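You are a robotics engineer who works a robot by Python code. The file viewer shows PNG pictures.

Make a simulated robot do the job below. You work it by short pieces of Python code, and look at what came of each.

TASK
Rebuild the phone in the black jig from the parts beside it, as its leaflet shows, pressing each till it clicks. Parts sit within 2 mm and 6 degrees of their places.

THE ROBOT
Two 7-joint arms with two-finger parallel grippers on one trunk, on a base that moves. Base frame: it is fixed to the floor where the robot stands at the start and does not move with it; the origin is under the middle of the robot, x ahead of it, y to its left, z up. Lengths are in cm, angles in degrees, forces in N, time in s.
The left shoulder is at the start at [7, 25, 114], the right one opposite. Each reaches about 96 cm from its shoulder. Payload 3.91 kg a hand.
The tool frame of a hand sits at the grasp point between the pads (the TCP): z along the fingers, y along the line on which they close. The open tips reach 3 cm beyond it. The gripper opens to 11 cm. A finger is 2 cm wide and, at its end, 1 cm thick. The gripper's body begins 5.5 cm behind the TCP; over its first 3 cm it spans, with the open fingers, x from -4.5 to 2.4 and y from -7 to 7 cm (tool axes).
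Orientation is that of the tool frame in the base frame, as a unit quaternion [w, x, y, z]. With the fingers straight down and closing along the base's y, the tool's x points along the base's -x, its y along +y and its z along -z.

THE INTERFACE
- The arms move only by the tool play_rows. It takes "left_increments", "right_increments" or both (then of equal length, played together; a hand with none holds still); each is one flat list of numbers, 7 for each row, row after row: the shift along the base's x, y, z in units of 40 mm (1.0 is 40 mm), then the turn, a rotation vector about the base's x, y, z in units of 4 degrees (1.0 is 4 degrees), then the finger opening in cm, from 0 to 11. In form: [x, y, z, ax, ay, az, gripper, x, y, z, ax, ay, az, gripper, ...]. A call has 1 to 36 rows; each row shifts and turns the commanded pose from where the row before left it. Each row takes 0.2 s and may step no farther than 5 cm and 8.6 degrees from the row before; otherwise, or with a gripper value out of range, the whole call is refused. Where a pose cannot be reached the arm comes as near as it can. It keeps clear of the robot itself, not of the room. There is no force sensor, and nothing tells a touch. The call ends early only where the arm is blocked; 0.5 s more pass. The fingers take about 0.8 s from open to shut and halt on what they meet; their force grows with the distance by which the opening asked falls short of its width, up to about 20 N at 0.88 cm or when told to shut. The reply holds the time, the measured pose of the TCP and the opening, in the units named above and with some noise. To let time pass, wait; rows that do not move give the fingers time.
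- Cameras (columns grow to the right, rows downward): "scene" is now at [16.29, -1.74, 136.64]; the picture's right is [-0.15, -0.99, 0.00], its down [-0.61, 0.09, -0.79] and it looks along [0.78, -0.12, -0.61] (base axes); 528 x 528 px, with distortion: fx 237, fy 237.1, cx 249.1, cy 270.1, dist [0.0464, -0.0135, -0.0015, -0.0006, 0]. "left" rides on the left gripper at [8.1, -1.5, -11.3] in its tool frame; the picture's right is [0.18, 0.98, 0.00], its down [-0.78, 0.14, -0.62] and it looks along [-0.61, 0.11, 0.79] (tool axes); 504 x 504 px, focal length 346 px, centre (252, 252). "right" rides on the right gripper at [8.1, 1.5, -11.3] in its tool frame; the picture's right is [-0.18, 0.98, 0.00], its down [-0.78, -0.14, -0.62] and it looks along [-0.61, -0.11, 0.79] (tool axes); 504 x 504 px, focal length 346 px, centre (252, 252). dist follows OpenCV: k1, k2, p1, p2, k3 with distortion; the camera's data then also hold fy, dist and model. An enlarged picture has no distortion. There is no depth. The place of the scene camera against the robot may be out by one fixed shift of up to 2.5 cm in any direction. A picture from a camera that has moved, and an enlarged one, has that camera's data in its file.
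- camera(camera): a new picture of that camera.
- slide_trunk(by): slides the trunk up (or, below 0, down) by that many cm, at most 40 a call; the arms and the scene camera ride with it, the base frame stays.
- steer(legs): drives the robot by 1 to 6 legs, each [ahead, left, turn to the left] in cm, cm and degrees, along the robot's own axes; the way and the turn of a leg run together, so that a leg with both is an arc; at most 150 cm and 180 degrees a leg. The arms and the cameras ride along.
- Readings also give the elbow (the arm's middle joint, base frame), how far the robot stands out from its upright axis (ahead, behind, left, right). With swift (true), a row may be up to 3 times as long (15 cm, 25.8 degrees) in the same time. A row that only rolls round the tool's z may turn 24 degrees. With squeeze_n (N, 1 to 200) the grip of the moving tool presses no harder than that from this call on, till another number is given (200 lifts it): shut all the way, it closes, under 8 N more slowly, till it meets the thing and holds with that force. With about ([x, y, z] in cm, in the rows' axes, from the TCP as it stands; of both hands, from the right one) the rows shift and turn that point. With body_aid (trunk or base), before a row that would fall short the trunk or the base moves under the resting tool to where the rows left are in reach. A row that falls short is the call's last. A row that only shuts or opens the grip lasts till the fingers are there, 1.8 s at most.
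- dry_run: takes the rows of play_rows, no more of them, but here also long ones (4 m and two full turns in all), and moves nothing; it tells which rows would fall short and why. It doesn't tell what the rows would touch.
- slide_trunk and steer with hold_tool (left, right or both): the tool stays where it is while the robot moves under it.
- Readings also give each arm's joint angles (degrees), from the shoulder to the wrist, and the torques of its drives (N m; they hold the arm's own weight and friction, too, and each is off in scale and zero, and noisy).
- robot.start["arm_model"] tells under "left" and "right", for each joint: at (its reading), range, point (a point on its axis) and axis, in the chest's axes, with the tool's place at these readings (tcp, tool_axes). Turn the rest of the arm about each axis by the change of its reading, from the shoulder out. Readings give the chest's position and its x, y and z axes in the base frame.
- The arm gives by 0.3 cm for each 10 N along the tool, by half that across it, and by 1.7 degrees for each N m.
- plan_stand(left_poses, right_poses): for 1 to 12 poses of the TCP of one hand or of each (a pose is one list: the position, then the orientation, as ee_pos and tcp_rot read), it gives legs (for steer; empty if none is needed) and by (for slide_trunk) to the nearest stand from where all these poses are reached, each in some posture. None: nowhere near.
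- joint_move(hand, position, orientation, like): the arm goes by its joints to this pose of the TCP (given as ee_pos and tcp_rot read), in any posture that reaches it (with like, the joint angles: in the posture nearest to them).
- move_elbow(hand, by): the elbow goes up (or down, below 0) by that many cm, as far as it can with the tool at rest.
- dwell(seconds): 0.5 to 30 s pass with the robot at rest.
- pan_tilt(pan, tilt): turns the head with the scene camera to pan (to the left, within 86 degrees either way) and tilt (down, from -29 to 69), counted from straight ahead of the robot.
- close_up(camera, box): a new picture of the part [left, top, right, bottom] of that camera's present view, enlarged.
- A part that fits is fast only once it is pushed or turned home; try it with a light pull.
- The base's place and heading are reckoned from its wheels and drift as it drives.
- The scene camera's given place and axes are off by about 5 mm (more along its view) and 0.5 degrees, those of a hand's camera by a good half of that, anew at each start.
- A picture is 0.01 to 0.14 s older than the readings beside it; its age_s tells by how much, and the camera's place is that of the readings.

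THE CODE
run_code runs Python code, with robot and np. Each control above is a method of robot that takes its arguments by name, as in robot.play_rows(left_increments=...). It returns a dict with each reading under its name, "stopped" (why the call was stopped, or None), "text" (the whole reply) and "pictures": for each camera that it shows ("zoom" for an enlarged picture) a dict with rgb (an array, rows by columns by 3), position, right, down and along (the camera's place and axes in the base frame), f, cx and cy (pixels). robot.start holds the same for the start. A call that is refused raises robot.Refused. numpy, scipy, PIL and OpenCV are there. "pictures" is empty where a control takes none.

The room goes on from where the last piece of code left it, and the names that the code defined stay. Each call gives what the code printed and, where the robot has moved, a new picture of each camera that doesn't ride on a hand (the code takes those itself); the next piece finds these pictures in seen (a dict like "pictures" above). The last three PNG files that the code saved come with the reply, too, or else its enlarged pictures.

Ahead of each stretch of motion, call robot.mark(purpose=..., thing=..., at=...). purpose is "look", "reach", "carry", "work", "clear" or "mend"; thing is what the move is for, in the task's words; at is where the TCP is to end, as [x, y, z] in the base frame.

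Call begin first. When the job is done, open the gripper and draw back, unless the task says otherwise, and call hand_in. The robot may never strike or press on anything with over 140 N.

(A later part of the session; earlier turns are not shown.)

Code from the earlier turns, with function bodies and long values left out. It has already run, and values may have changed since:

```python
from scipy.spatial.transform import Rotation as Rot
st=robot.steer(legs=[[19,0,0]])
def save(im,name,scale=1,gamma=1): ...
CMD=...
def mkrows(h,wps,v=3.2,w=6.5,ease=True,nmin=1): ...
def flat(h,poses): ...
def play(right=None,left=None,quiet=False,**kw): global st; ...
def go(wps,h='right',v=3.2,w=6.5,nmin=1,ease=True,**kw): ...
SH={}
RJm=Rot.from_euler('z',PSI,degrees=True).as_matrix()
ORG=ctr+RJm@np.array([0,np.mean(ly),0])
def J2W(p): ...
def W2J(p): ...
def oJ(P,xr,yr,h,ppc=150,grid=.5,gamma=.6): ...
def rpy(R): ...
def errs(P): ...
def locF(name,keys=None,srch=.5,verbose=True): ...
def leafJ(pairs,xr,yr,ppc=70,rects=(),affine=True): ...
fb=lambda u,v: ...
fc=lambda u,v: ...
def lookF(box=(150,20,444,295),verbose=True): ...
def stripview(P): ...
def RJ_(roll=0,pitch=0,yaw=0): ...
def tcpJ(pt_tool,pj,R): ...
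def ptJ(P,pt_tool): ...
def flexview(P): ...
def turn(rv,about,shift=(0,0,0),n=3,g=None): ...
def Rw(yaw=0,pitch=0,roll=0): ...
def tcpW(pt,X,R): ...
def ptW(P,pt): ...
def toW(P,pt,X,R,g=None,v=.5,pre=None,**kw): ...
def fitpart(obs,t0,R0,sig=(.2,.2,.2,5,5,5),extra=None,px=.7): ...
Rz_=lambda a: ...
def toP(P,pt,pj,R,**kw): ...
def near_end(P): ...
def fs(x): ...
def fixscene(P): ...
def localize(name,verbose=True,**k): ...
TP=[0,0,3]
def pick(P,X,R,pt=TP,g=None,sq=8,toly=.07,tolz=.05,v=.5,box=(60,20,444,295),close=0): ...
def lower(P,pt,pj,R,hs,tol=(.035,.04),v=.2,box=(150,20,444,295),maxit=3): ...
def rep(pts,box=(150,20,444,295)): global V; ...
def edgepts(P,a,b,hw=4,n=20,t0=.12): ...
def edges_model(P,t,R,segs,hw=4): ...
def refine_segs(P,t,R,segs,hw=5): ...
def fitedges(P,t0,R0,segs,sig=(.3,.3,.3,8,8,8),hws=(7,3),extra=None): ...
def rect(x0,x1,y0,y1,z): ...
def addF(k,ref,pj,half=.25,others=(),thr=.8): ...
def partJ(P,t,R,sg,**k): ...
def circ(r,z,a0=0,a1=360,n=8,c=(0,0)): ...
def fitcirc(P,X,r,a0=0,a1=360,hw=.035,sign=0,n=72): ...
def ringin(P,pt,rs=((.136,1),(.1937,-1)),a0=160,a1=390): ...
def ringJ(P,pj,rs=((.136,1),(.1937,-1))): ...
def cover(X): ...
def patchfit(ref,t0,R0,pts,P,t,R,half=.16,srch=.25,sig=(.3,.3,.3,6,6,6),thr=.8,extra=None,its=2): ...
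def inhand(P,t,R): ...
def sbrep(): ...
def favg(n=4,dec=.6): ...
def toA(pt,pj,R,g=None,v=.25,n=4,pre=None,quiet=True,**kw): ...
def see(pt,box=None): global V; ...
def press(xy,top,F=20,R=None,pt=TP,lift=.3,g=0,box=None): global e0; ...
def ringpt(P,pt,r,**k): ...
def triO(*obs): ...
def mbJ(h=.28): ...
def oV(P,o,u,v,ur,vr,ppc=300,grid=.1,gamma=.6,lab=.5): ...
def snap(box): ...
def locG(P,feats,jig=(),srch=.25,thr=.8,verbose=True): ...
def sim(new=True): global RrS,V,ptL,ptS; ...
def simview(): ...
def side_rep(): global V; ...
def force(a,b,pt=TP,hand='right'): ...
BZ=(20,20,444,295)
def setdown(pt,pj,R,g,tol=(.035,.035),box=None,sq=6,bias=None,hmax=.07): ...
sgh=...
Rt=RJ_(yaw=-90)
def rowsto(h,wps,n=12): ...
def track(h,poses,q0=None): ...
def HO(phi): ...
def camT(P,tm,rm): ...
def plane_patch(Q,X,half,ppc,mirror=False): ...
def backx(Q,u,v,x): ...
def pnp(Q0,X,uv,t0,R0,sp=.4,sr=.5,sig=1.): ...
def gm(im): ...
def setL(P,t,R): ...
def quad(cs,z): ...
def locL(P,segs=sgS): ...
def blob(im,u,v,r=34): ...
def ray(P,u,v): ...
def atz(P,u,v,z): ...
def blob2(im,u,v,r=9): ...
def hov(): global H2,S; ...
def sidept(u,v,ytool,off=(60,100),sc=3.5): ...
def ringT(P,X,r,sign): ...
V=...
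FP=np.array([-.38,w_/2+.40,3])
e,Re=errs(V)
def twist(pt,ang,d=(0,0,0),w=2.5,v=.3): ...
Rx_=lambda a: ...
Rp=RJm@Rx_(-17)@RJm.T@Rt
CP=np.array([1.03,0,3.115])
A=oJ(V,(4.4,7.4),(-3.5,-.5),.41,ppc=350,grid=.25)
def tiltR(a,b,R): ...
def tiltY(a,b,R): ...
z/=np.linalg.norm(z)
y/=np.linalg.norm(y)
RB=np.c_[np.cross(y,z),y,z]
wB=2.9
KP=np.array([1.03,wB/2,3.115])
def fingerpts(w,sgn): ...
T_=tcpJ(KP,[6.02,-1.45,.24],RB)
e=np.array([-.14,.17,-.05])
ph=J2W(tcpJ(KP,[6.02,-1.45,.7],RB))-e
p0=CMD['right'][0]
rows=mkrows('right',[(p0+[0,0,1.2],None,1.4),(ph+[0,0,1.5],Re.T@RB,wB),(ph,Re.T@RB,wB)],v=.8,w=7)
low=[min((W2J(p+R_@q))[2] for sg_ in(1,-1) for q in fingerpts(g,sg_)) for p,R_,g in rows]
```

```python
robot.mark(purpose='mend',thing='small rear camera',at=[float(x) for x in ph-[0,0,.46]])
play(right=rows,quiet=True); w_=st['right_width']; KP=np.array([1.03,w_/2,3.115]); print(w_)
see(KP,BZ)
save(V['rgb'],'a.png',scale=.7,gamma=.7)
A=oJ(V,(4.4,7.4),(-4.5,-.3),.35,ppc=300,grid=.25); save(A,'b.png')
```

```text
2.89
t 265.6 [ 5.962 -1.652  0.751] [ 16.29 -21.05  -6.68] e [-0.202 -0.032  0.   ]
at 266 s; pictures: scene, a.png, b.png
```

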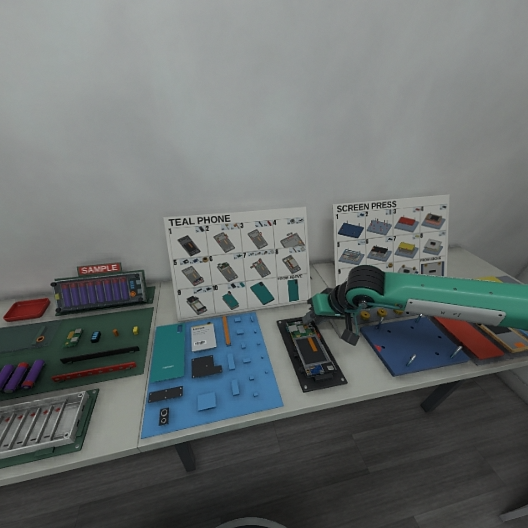

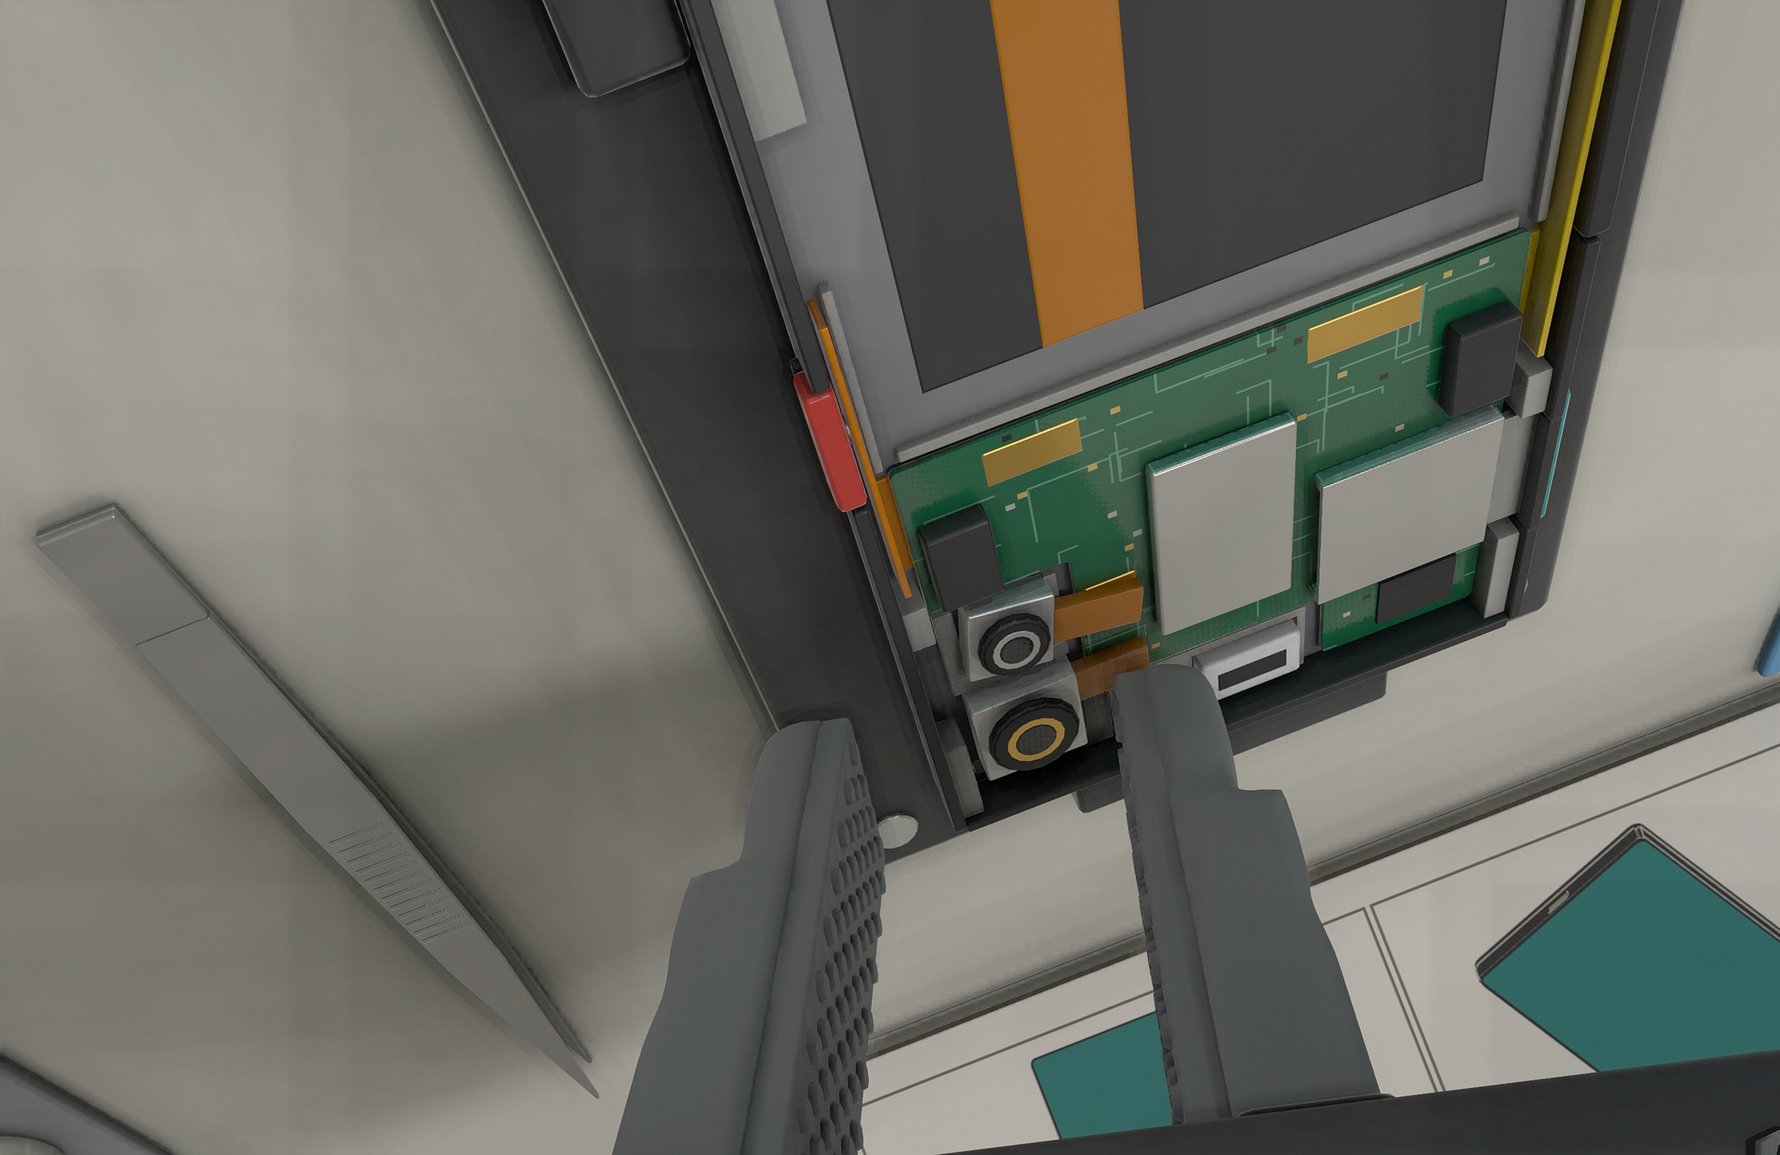

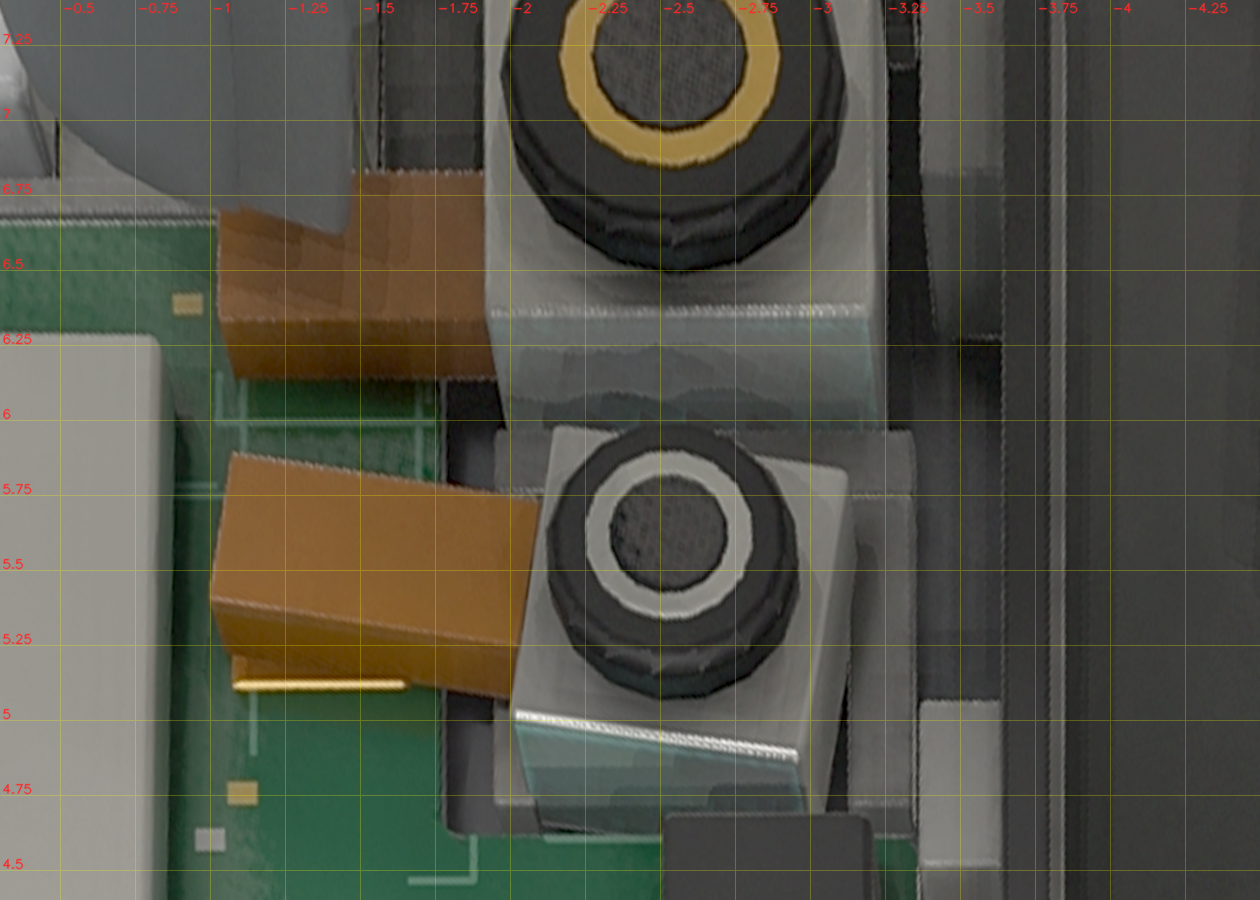

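```python
toA(KP,[6.04,-1.5,.23],RB,v=.2,n=1); see(KP,BZ); print(st['right_joint torques'])
A=oJ(V,(4.4,7.0),(-3.5,-.5),.33,ppc=350,grid=.25); save(A,'b.png')
```

```text
t 267.1 [ 6.019 -1.454  0.194] [ 16.31 -21.    -5.81] e [-0.203  0.01  -0.038]
[17.01, 3.33, 9.2, 2.49, -0.09, -0.35, 0.07]
at 267 s; pictures: scene, b.png
```

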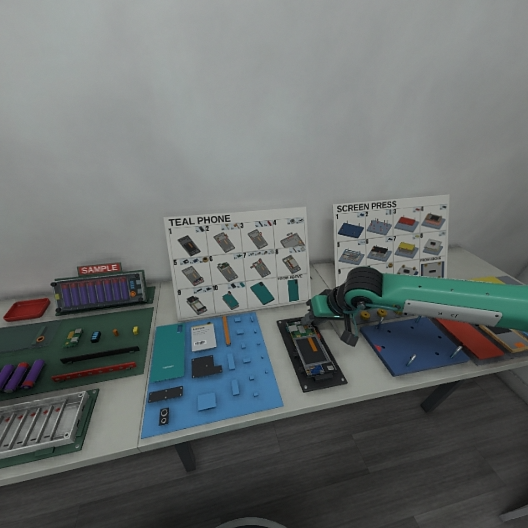

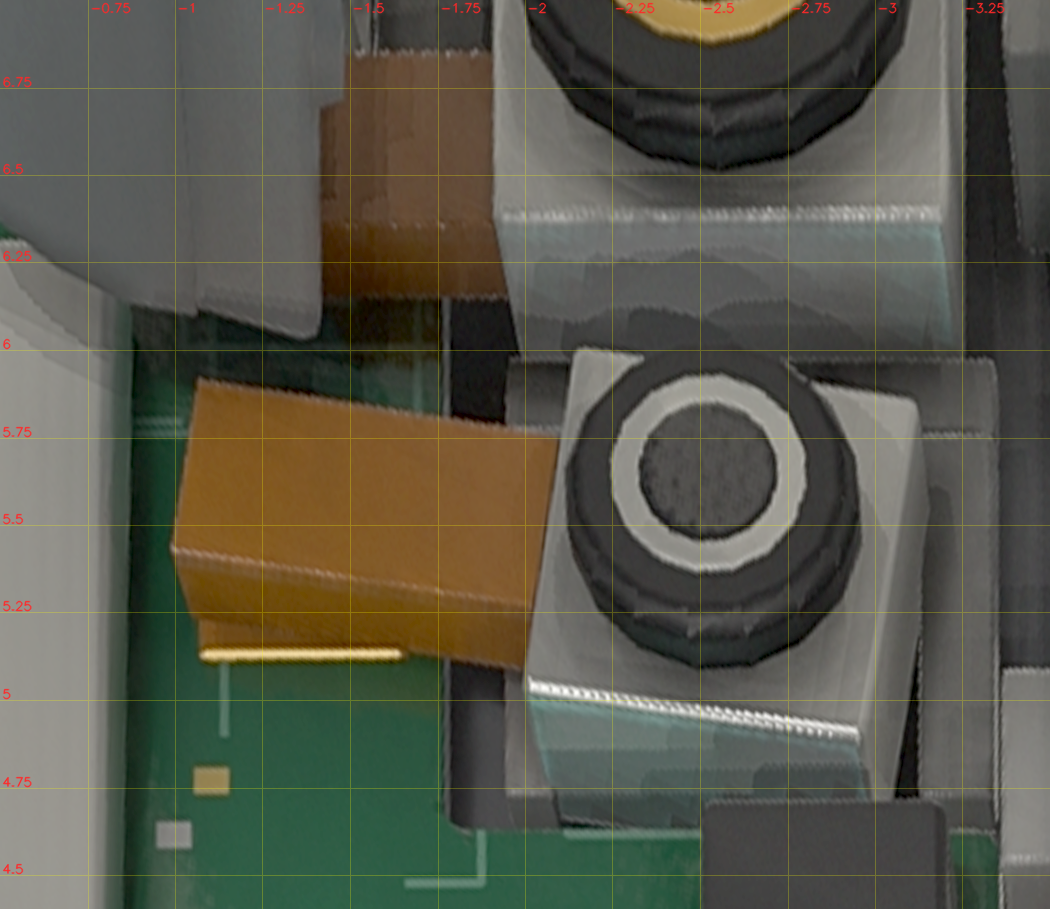

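```python
go([(CMD['right'][0]+RJm@[-.24,0,.015],None,None)],v=.12,quiet=True); see(KP,BZ); print(st['right_joint torques'])
A=oJ(V,(4.4,7.0),(-3.5,-.5),.33,ppc=350,grid=.25); save(A,'b.png')
```

```text
t 267.9 [ 5.87  -1.495  0.206] [ 16.3  -20.96  -5.72] e [-0.105 -0.027 -0.041]
[16.46, 2.7, 9.87, 3.03, -0.14, -0.47, 0.0]
at 268 s; pictures: scene, b.png
```

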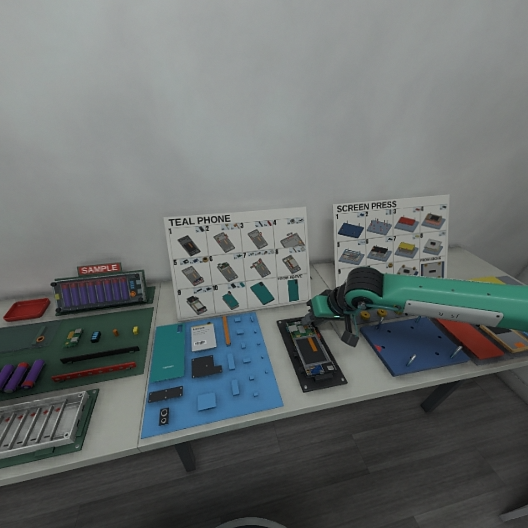

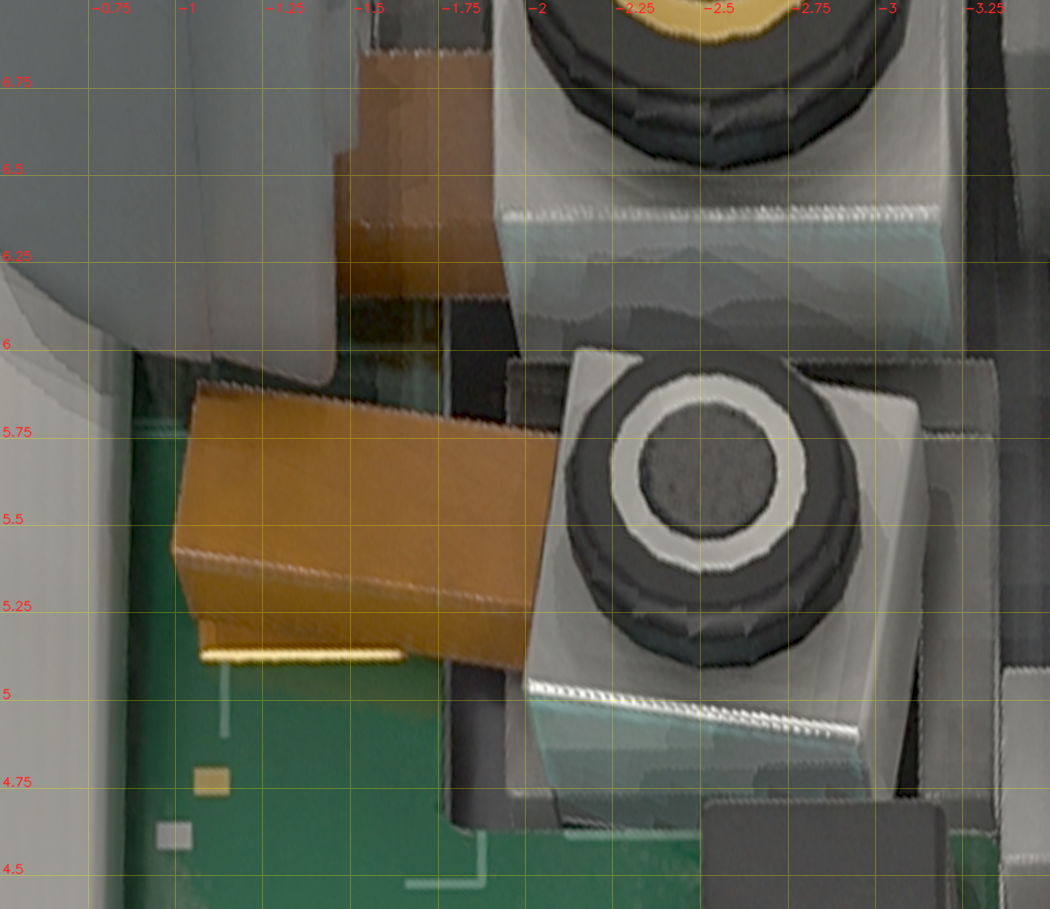

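```python
def nudge(d):
    go([(CMD['right'][0]+RJm@np.array(d),None,None)],v=.08,quiet=True); see(KP,BZ); print(st['right_joint torques'])
    A=oJ(V,(4.4,7.0),(-3.5,-.5),.33,ppc=350,grid=.25); save(A,'b.png')
nudge([-.15,0,0])
```

```text
t 268.9 [ 5.688 -1.51   0.31 ] [ 16.34 -21.04  -5.8 ] e [-0.142 -0.046  0.062]
[16.7, 2.98, 9.16, 2.87, 0.0, -0.26, -0.02]
at 269 s; pictures: scene, b.png
```

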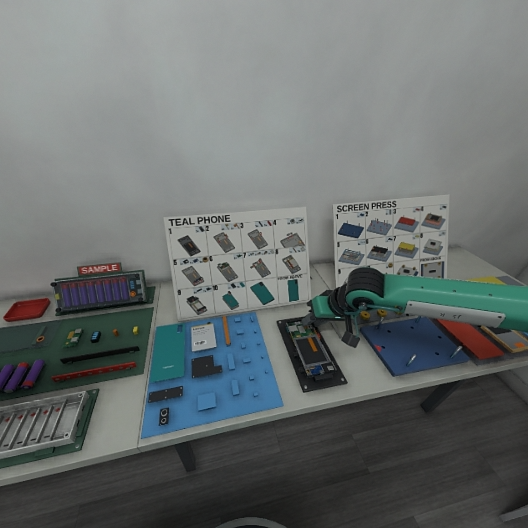

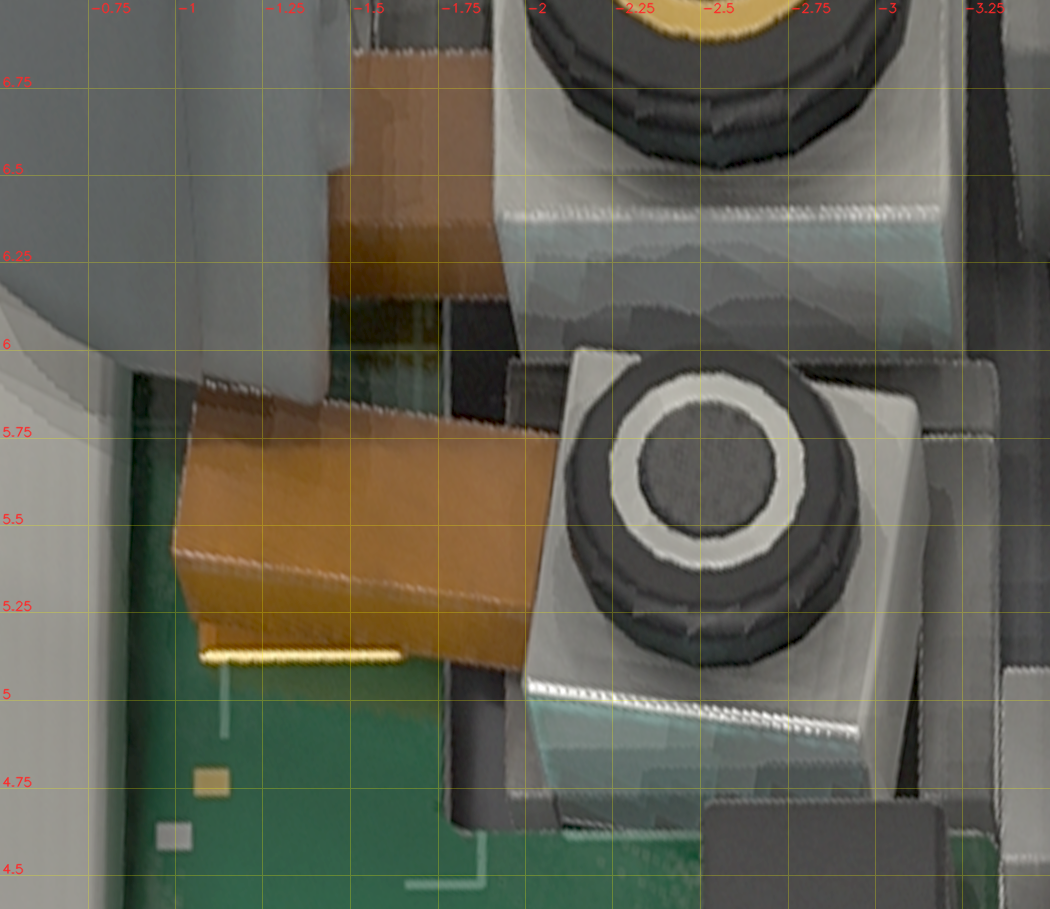

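```python
print(list(SH)[-22:]); print(np.round(np.array(sgh),3).tolist())
for n,h in [('v164',None),('v165',None),('v166',.515),('v169',.38),('v170',.38),('v174',.38),('v176',.38),('v179',.38),('v180',.38)]:
    P=SH[n]
    try:
        if h is None:
            q=ptJ(P,TP); t0=J2W([q[0],q[1],q[2]+.02])
        else: t0=J2W([5.1,.02,h])
        print(n,'tip',ptJ(P,TP),end=' '); partJ(P,t0,RJm,sgh,hws=(10,5,3))
    except Exception as ex: print(n,ex)
save(V['rgb'][:10,:10],'a.png')
```

```text
['R1', 'L2', 'R2', 'L3', 'L4', 'H1', 'HL1', 'H2', 'v170', 'v171', 'v172', 'v173', 'v174', 'v175', 'v176', 'v177', 'v178', 'v179', 'v180', 'v181', 'v182', 'v183']
[[[-1.1, -0.799, 0.0], [1.1, -0.796, 0.0]], [[1.198, -0.7, 0.0], [1.198, 0.7, 0.0]], [[-1.1, 0.759, 0.0], [1.1, 0.766, 0.0]], [[-1.197, -0.7, 0.0], [-1.199, 0.7, 0.0]]]
v164 tip [ 5.162 -0.036  1.282] edges d [-0.034 -0.13  -0.127 -1.141 -2.099 -0.245] sd [0.001 0.005 0.009 0.1   0.189 0.095] res 0.52
part J [ 5.122 -0.164  1.175] [-1.2 -2.  -0.2]
v165 tip [5.097 0.053 0.578] edges d [-0.033 -0.123 -0.121 -0.894 -2.311  0.333] sd [0.001 0.006 0.01  0.175 0.202 0.091] res 0.48
part J [ 5.058 -0.069  0.477] [-1.  -2.3  0.4]
v166 tip [5.064 0.026 0.593] edges d [-0.016  0.002  0.    -0.025 -0.125 -0.763] sd [0.    0.003 0.006 0.089 0.164 0.07 ] res 0.26
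part J [5.084 0.023 0.515] [-0.  -0.1 -0.8]
v169 tip [ 5.081 -0.098  2.923] edges d [ 0.015 -0.005  0.004 -0.458  0.052 -0.748] sd [0.001 0.004 0.008 0.097 0.203 0.08 ] res 0.08
part J [5.114 0.014 0.384] [-0.5  0.1 -0.7]
v170 tip [ 5.496 -3.007  1.463] edges d [ 0.02  -0.009  0.006  0.124 -0.332 -0.791] sd [0.001 0.004 0.011 0.218 0.319 0.07 ] res 0.39
part J [5.12  0.01  0.386] [ 0.1 -0.3 -0.8]
v174 tip [ 5.441 -3.075  0.744] edges d [ 0.022  0.     0.     1.127  0.324 -0.88 ] sd [0.001 0.003 0.01  0.14  0.288 0.082] res 0.42
part J [5.122 0.019 0.38 ] [ 1.1  0.3 -0.9]
v176 tip [ 4.323 -2.33   1.23 ] edges d [ 0.016 -0.007  0.011 -0.244 -0.096 -0.706] sd [0.001 0.002 0.005 0.096 0.219 0.07 ] res 0.11
part J [5.116 0.013 0.391] [-0.2 -0.1 -0.7]
v179 tip [ 5.434 -2.086  1.059] edges d [ 0.016 -0.023 -0.018  0.464  0.232 -0.825] sd [0.001 0.004 0.005 0.058 0.105 0.069] res 0.24
part J [ 5.115 -0.003  0.362] [ 0.5  0.2 -0.8]
v180 tip [ 6.857 -3.186  0.846] edges d [-0.19  -0.11   0.162  0.218  1.372 -0.512] sd [0.009 0.004 0.008 0.088 0.043 0.044] res 0.08
part J [ 4.904 -0.081  0.542] [ 0.3  1.4 -0.5]
at 269 s; pictures: a.png
```

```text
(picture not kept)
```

```python
def slopes(P,segs,hw=6):
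    o=refine_segs(P,ORG,RJm,segs,hw); o=refine_segs(P,ORG,RJm,o,3)
    for (a,b),(a0,b0) in zip(o,segs):
        d=b-a; d0=np.array(b0,float)-a0; print('  ',np.round((a+b)/2,3),'yaw %.2f'%np.degrees(np.arctan2(d0[0]*d[1]-d0[1]*d[0],d0@d)))
for n in('v169','v170'):
    print(n,'shield'); slopes(SH[n],[((4.0,-.785,.385),(6.2,-.785,.385)),((6.31,-.7,.385),(6.31,.7,.385)),((3.915,-.7,.385),(3.915,.7,.385))])
    print('cage'); slopes(SH[n],[((4.9,1.13,.385),(6.7,1.13,.385))],hw=12)
print('main cam'); slopes(SH['v168'],[((7.62,-3.1,.44),(7.62,-2.,.44)),((6.4,-3.21,.44),(7.5,-3.21,.44))],hw=8)
slopes(SH['v183'],[((6.36,-1.1,.33),(6.36,-1.85,.33))][0:0]+[((6.45,-3.2,.44),(7.4,-3.2,.44)),((6.45,-1.91,.44),(7.4,-1.91,.44))],hw=8)
save(oJ(SH['v170'],(3.5,8.3),(-3.8,1.5),.385,ppc=250,grid=.25),'a.png')
```

```text
v169 shield
Traceback (most recent call last):
  File "code237", line 6, in <module>
    print(n,'shield'); slopes(SH[n],[((4.0,-.785,.385),(6.2,-.785,.385)),((6.31,-.7,.385),(6.31,.7,.385)),((3.915,-.7,.385),(3.915,.7,.385))])
                       ~~~~~~^^^^^^^^^^^^^^^^^^^^^^^^^^^^^^^^^^^^^^^^^^^^^^^^^^^^^^^^^^^^^^^^^^^^^^^^^^^^^^^^^^^^^^^^^^^^^^^^^^^^^^^^^^^^^^^^^
  File "code237", line 2, in slopes
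    o=refine_segs(P,ORG,RJm,segs,hw); o=refine_segs(P,ORG,RJm,o,3)
  File "code93", line 18, in refine_segs
    a=np.array(a,float); b=np.array(b,float); W=np.array([(onz(P,u,v,(t+R@a)[2])-t)@R for u,v in pts]); c=np.median(W,0); d=(b-a)/np.linalg.norm(b-a)
                                                           ~~~^^^^^^^^^^^^^^^^^^
  File "code6", line 11, in onz
    o,d=ray(p,u,v,s); return o+d*(z-o[2])/d[2]
        ~~~^^^^^^^^^
TypeError: ray() takes 3 positional arguments but 4 were given
at 269 s; pictures: none, as the robot has not moved
```

```python
import linecache
src=''.join(linecache.getlines('code6')[:12]); print(src)
```

```text
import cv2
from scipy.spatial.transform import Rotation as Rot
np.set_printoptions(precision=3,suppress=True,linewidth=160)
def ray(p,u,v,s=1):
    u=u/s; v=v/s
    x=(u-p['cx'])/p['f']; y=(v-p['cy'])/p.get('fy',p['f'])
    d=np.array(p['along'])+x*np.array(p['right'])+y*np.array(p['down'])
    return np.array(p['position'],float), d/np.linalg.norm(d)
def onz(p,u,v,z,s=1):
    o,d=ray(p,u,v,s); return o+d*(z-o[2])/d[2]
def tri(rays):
at 269 s; pictures: none, as the robot has not moved
```

```python
exec(''.join(linecache.getlines('code6')[3:8]))
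for n in('v169','v170'):
    print(n,'shield'); slopes(SH[n],[((4.0,-.785,.385),(6.2,-.785,.385)),((6.31,-.7,.385),(6.31,.7,.385)),((3.915,-.7,.385),(3.915,.7,.385))])
    print('cage'); slopes(SH[n],[((4.9,1.13,.385),(6.7,1.13,.385))],hw=12)
print('main cam'); slopes(SH['v168'],[((7.62,-3.1,.44),(7.62,-2.,.44)),((6.4,-3.21,.44),(7.5,-3.21,.44))],hw=8)
slopes(SH['v183'],[((6.45,-3.2,.44),(7.4,-3.2,.44)),((6.45,-1.91,.44),(7.4,-1.91,.44))],hw=8)
save(oJ(SH['v170'],(3.5,8.3),(-3.8,1.5),.385,ppc=250,grid=.25),'a.png')
```

```text
v169 shield
Traceback (most recent call last):
  File "code239", line 3, in <module>
    print(n,'shield'); slopes(SH[n],[((4.0,-.785,.385),(6.2,-.785,.385)),((6.31,-.7,.385),(6.31,.7,.385)),((3.915,-.7,.385),(3.915,.7,.385))])
                       ~~~~~~^^^^^^^^^^^^^^^^^^^^^^^^^^^^^^^^^^^^^^^^^^^^^^^^^^^^^^^^^^^^^^^^^^^^^^^^^^^^^^^^^^^^^^^^^^^^^^^^^^^^^^^^^^^^^^^^^
  File "code237", line 2, in slopes
    o=refine_segs(P,ORG,RJm,segs,hw); o=refine_segs(P,ORG,RJm,o,3)
  File "code93", line 18, in refine_segs
    a=np.array(a,float); b=np.array(b,float); W=np.array([(onz(P,u,v,(t+R@a)[2])-t)@R for u,v in pts]); c=np.median(W,0); d=(b-a)/np.linalg.norm(b-a)
                                                           ~~~^^^^^^^^^^^^^^^^^^
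  File "code6", line 11, in onz
    o,d=ray(p,u,v,s); return o+d*(z-o[2])/d[2]
    ^^^
TypeError: cannot unpack non-iterable NoneType object
at 269 s; pictures: none, as the robot has not moved
```

```python
def ray(p,u,v,s=1):
    u=u/s; v=v/s
    x=(u-p['cx'])/p['f']; y=(v-p['cy'])/p.get('fy',p['f'])
    d=np.array(p['along'])+x*np.array(p['right'])+y*np.array(p['down'])
    return np.array(p['position'],float), d/np.linalg.norm(d)
for n in('v169','v170'):
    print(n,'shield'); slopes(SH[n],[((4.0,-.785,.385),(6.2,-.785,.385)),((6.31,-.7,.385),(6.31,.7,.385)),((3.915,-.7,.385),(3.915,.7,.385))])
    print('cage'); slopes(SH[n],[((4.9,1.13,.385),(6.7,1.13,.385))],hw=12)
print('main cam'); slopes(SH['v168'],[((7.62,-3.1,.44),(7.62,-2.,.44)),((6.4,-3.21,.44),(7.5,-3.21,.44))],hw=8)
slopes(SH['v183'],[((6.45,-3.2,.44),(7.4,-3.2,.44)),((6.45,-1.91,.44),(7.4,-1.91,.44))],hw=8)
save(oJ(SH['v170'],(3.5,8.3),(-3.8,1.5),.385,ppc=250,grid=.25),'a.png')
# names that I may have shadowed in this session
import types
print([n for n in('tri','patch','pose','camR','errs','aim','side','cover','rect','flat','tiles','stitch','ortho','rpy','crop','look','force','rep','see','press','fitcirc','match','proj','nrm','blob','gm','pnp','track','quad') if not isinstance(globals().get(n),types.FunctionType)])
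```

```text
v169 shield
   [ 5.1   -0.786  0.385] yaw -0.73
   [ 6.312 -0.     0.385] yaw -0.70
   [ 3.916 -0.     0.385] yaw -0.80
cage
   [5.8   1.089 0.385] yaw 0.19
v170 shield
   [ 5.1   -0.779  0.385] yaw -1.42
   [ 6.317 -0.     0.385] yaw -0.71
   [ 3.924 -0.     0.385] yaw -0.75
cage
   [5.8   1.092 0.385] yaw 0.19
main cam
   [ 7.609 -2.55   0.44 ] yaw 0.18
   [ 6.95  -3.175  0.44 ] yaw -0.12
   [ 6.926 -3.268  0.44 ] yaw 1.81
   [ 6.925 -1.938  0.44 ] yaw 0.17
[]
at 269 s; pictures: a.png
```

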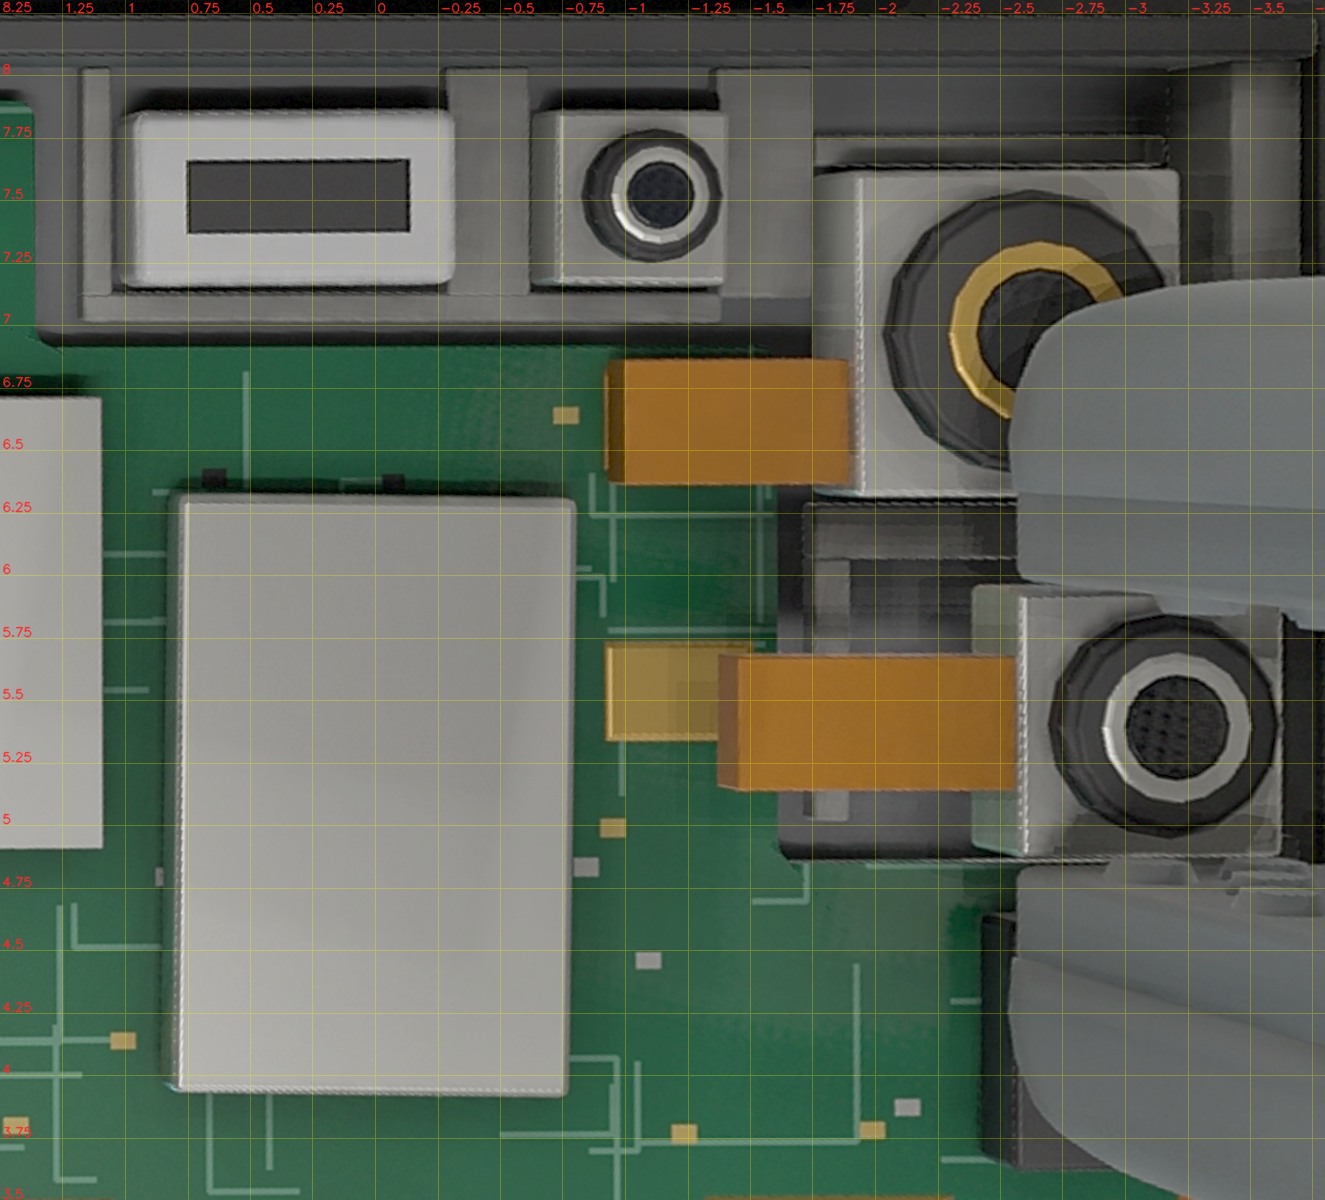

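```python
A=oJ(SH['v180'],(1.5,6.5),(-4.5,-.3),.5,ppc=200,grid=.25); B=oJ(SH['v169'],(1.5,6.5),(-4.5,-.3),.5,ppc=200,grid=.25)
save(np.hstack([A,B]),'a.png')
save(SH['v183']['rgb'][750:1100,1300:1750],'b.png',scale=3.6,gamma=.5)
```

```text
at 269 s; pictures: a.png, b.png
```

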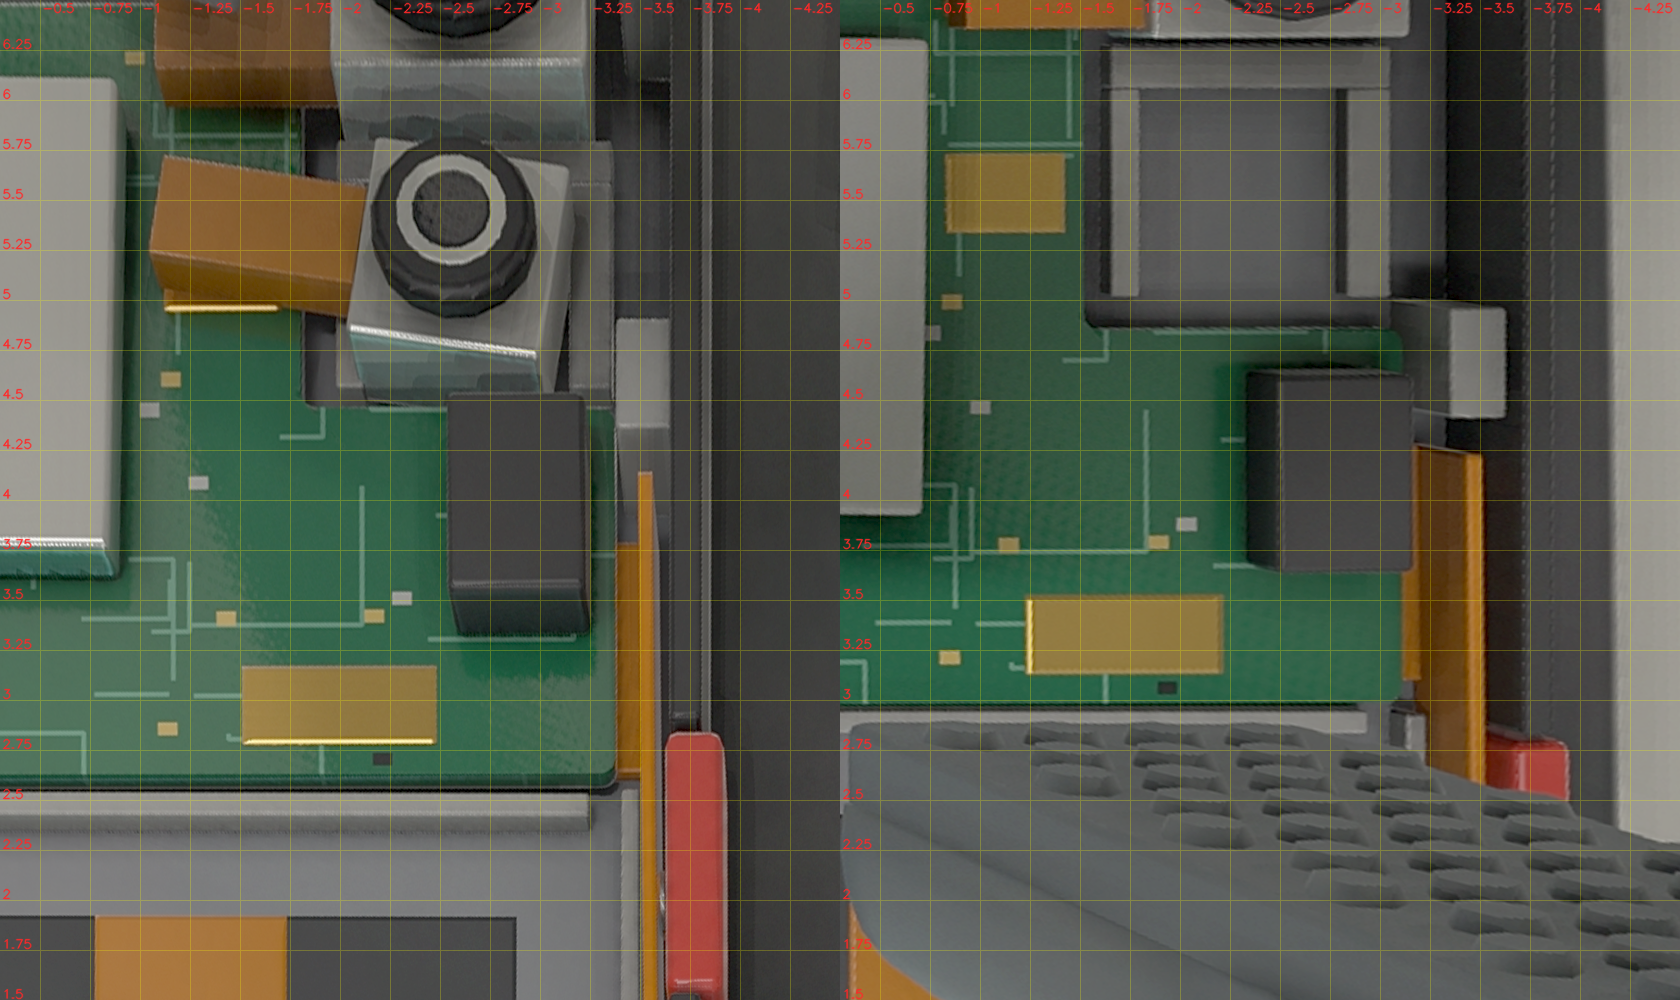

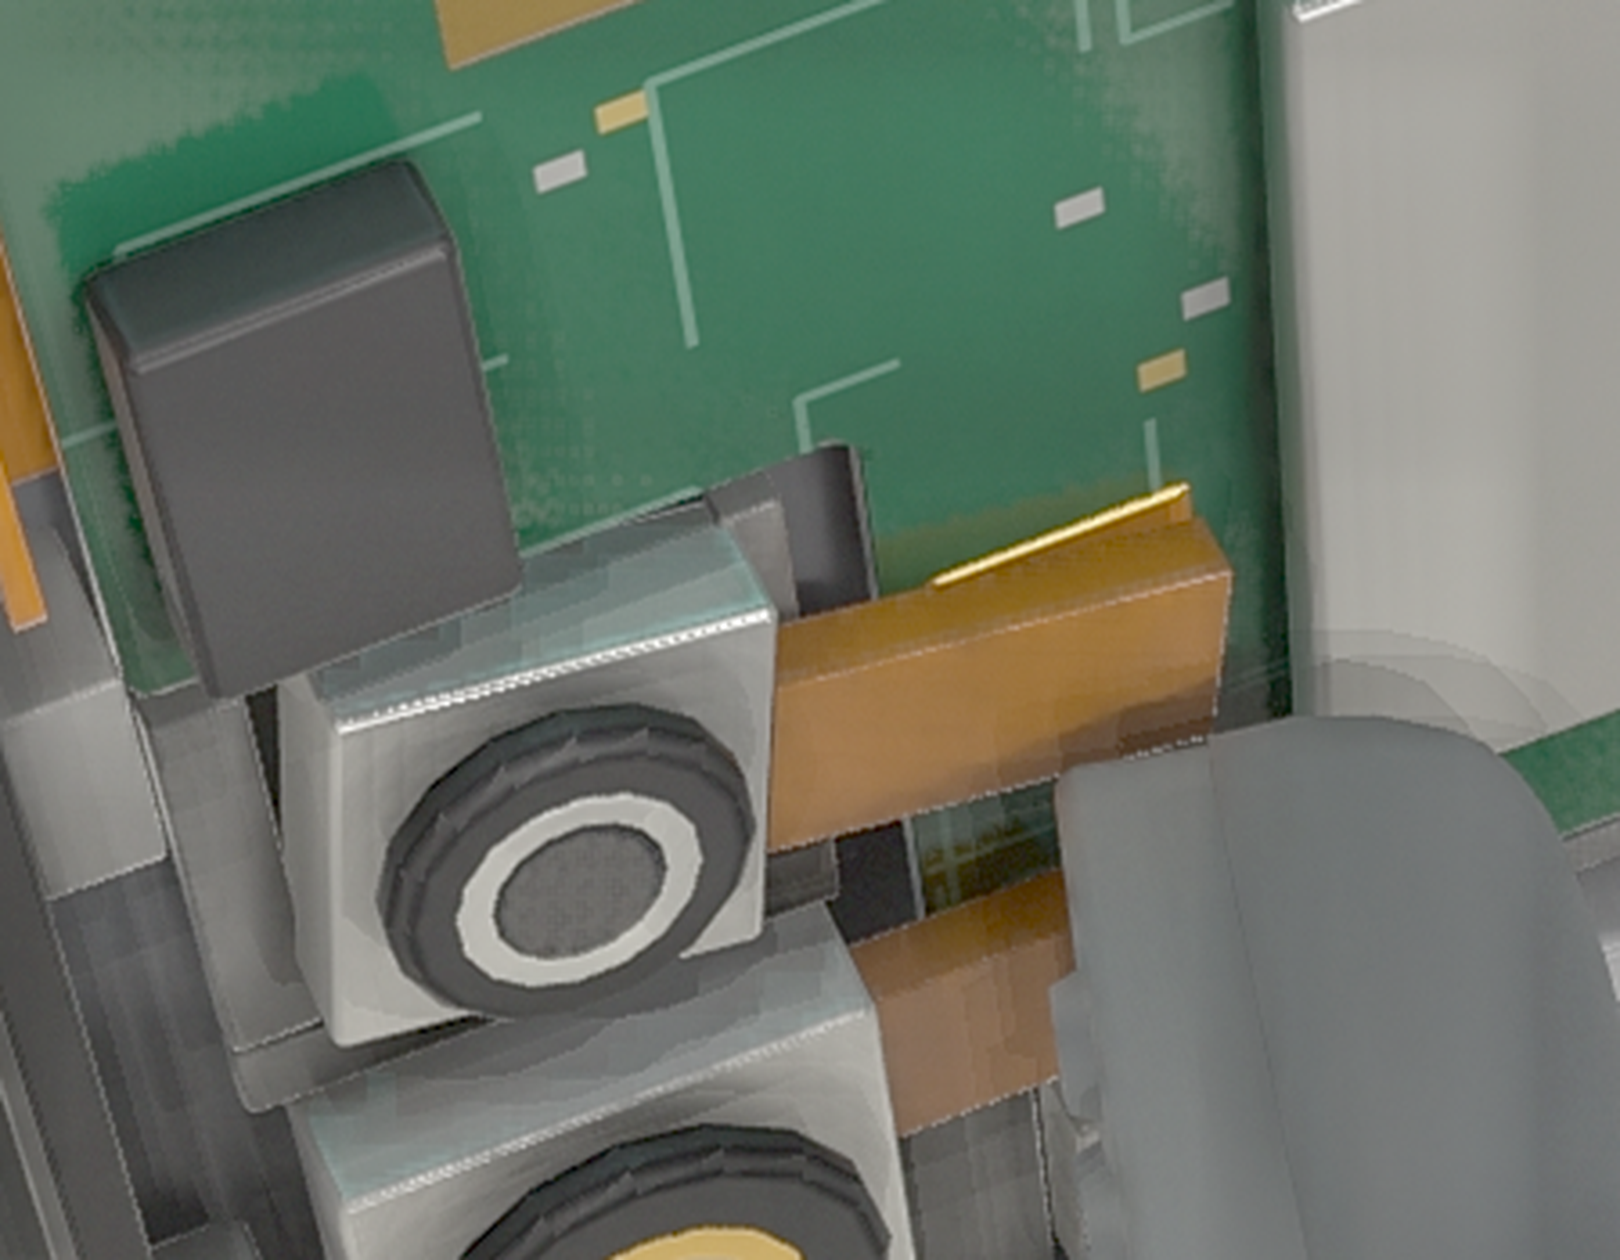

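```python
z=RJm@np.array([-.05,.04,-1.]); z/=np.linalg.norm(z); y=RJm@np.array([0,1,.04]); y/=np.linalg.norm(y); RF=np.c_[np.cross(y,z),y,z]
wF=2.2; K2=np.array([-1.03,wF/2,3.115]); e,Re=errs(V); e=np.array([-.16,0,-.03])
ph=J2W(tcpJ(K2,[5.19,-1.88,.62],RF))-e; p0=CMD['right'][0]
rows=mkrows('right',[(p0+[0,0,.7],None,None),(ph+[0,0,.15],Re.T@RF,wF),(ph,Re.T@RF,wF)],v=.45,w=5)
for p,R_,g in rows:
    a=np.array([W2J(p+e+Re@R_@q) for q in fingerpts(g,1)]); b=np.array([W2J(p+e+Re@R_@q) for q in fingerpts(g,-1)]); print(a[:,2].min().round(2),b[:,2].min().round(2),b[:,1].max().round(2),end=' | ')
robot.mark(purpose='mend',thing='small rear camera',at=[float(x) for x in ph-[0,0,.45]])
play(right=rows,quiet=True,squeeze_n=20); w_=st['right_width']; K2=np.array([-1.03,w_/2,3.115]); print(w_)
see(K2,BZ)
A=oJ(V,(3,7.0),(-4.5,-.3),.35,ppc=280,grid=.25); save(A,'b.png')
```

```text
0.44 -0.6 -4.26 | 0.88 -0.16 -4.26 | 0.85 -0.02 -4.23 | 0.8 0.1 -4.2 | 0.78 0.25 -4.17 | 0.79 0.41 -4.14 | 0.83 0.59 -4.11 | 0.77 0.64 -4.08 | 0.62 0.49 -4.08 | 2.2
t 271.1 [ 5.27  -1.905  0.682] [ 2.16  2.82 -0.13] e [-0.087 -0.01   0.034]
at 271 s; pictures: scene, b.png
```

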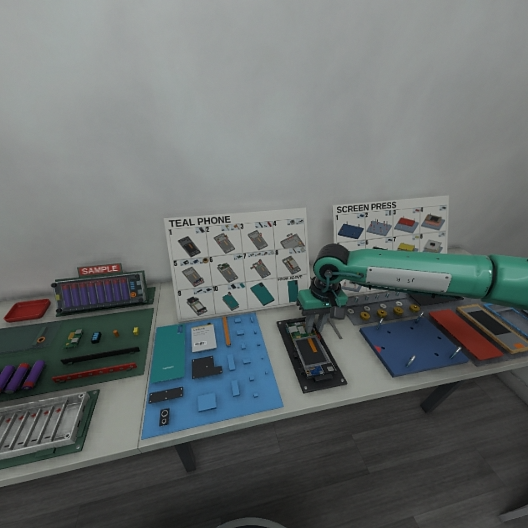

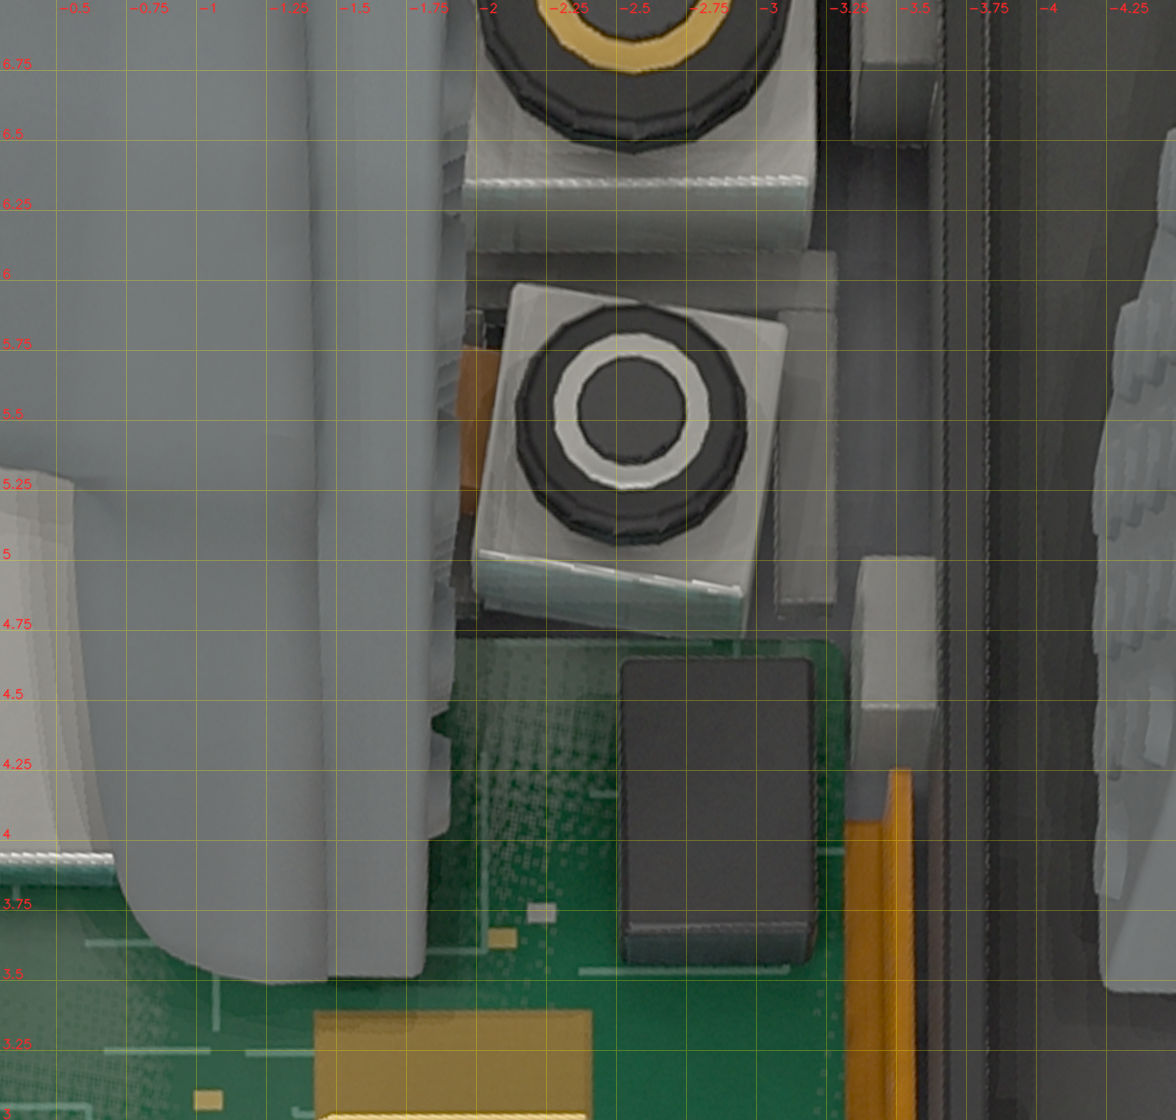

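```python
e,Re=errs(V); e=e*.6+.4*np.array([-.14,-.01,-.02])
go([(J2W(tcpJ(K2,[5.18,-1.92,.17],RF))-e,Re.T@RF,None)],v=.2,quiet=True); see(K2,BZ); print(st['right_joint torques'])
A=oJ(V,(3,7.0),(-4.5,-.3),.35,ppc=280,grid=.25); save(A,'b.png')
```

```text
t 272.1 [ 5.17  -1.862  0.126] [2.69 2.76 0.4 ] e [-0.12   0.022 -0.041]
[20.38, 2.07, 10.11, 2.3, 0.11, 0.04, 0.05]
at 272 s; pictures: scene, b.png
```

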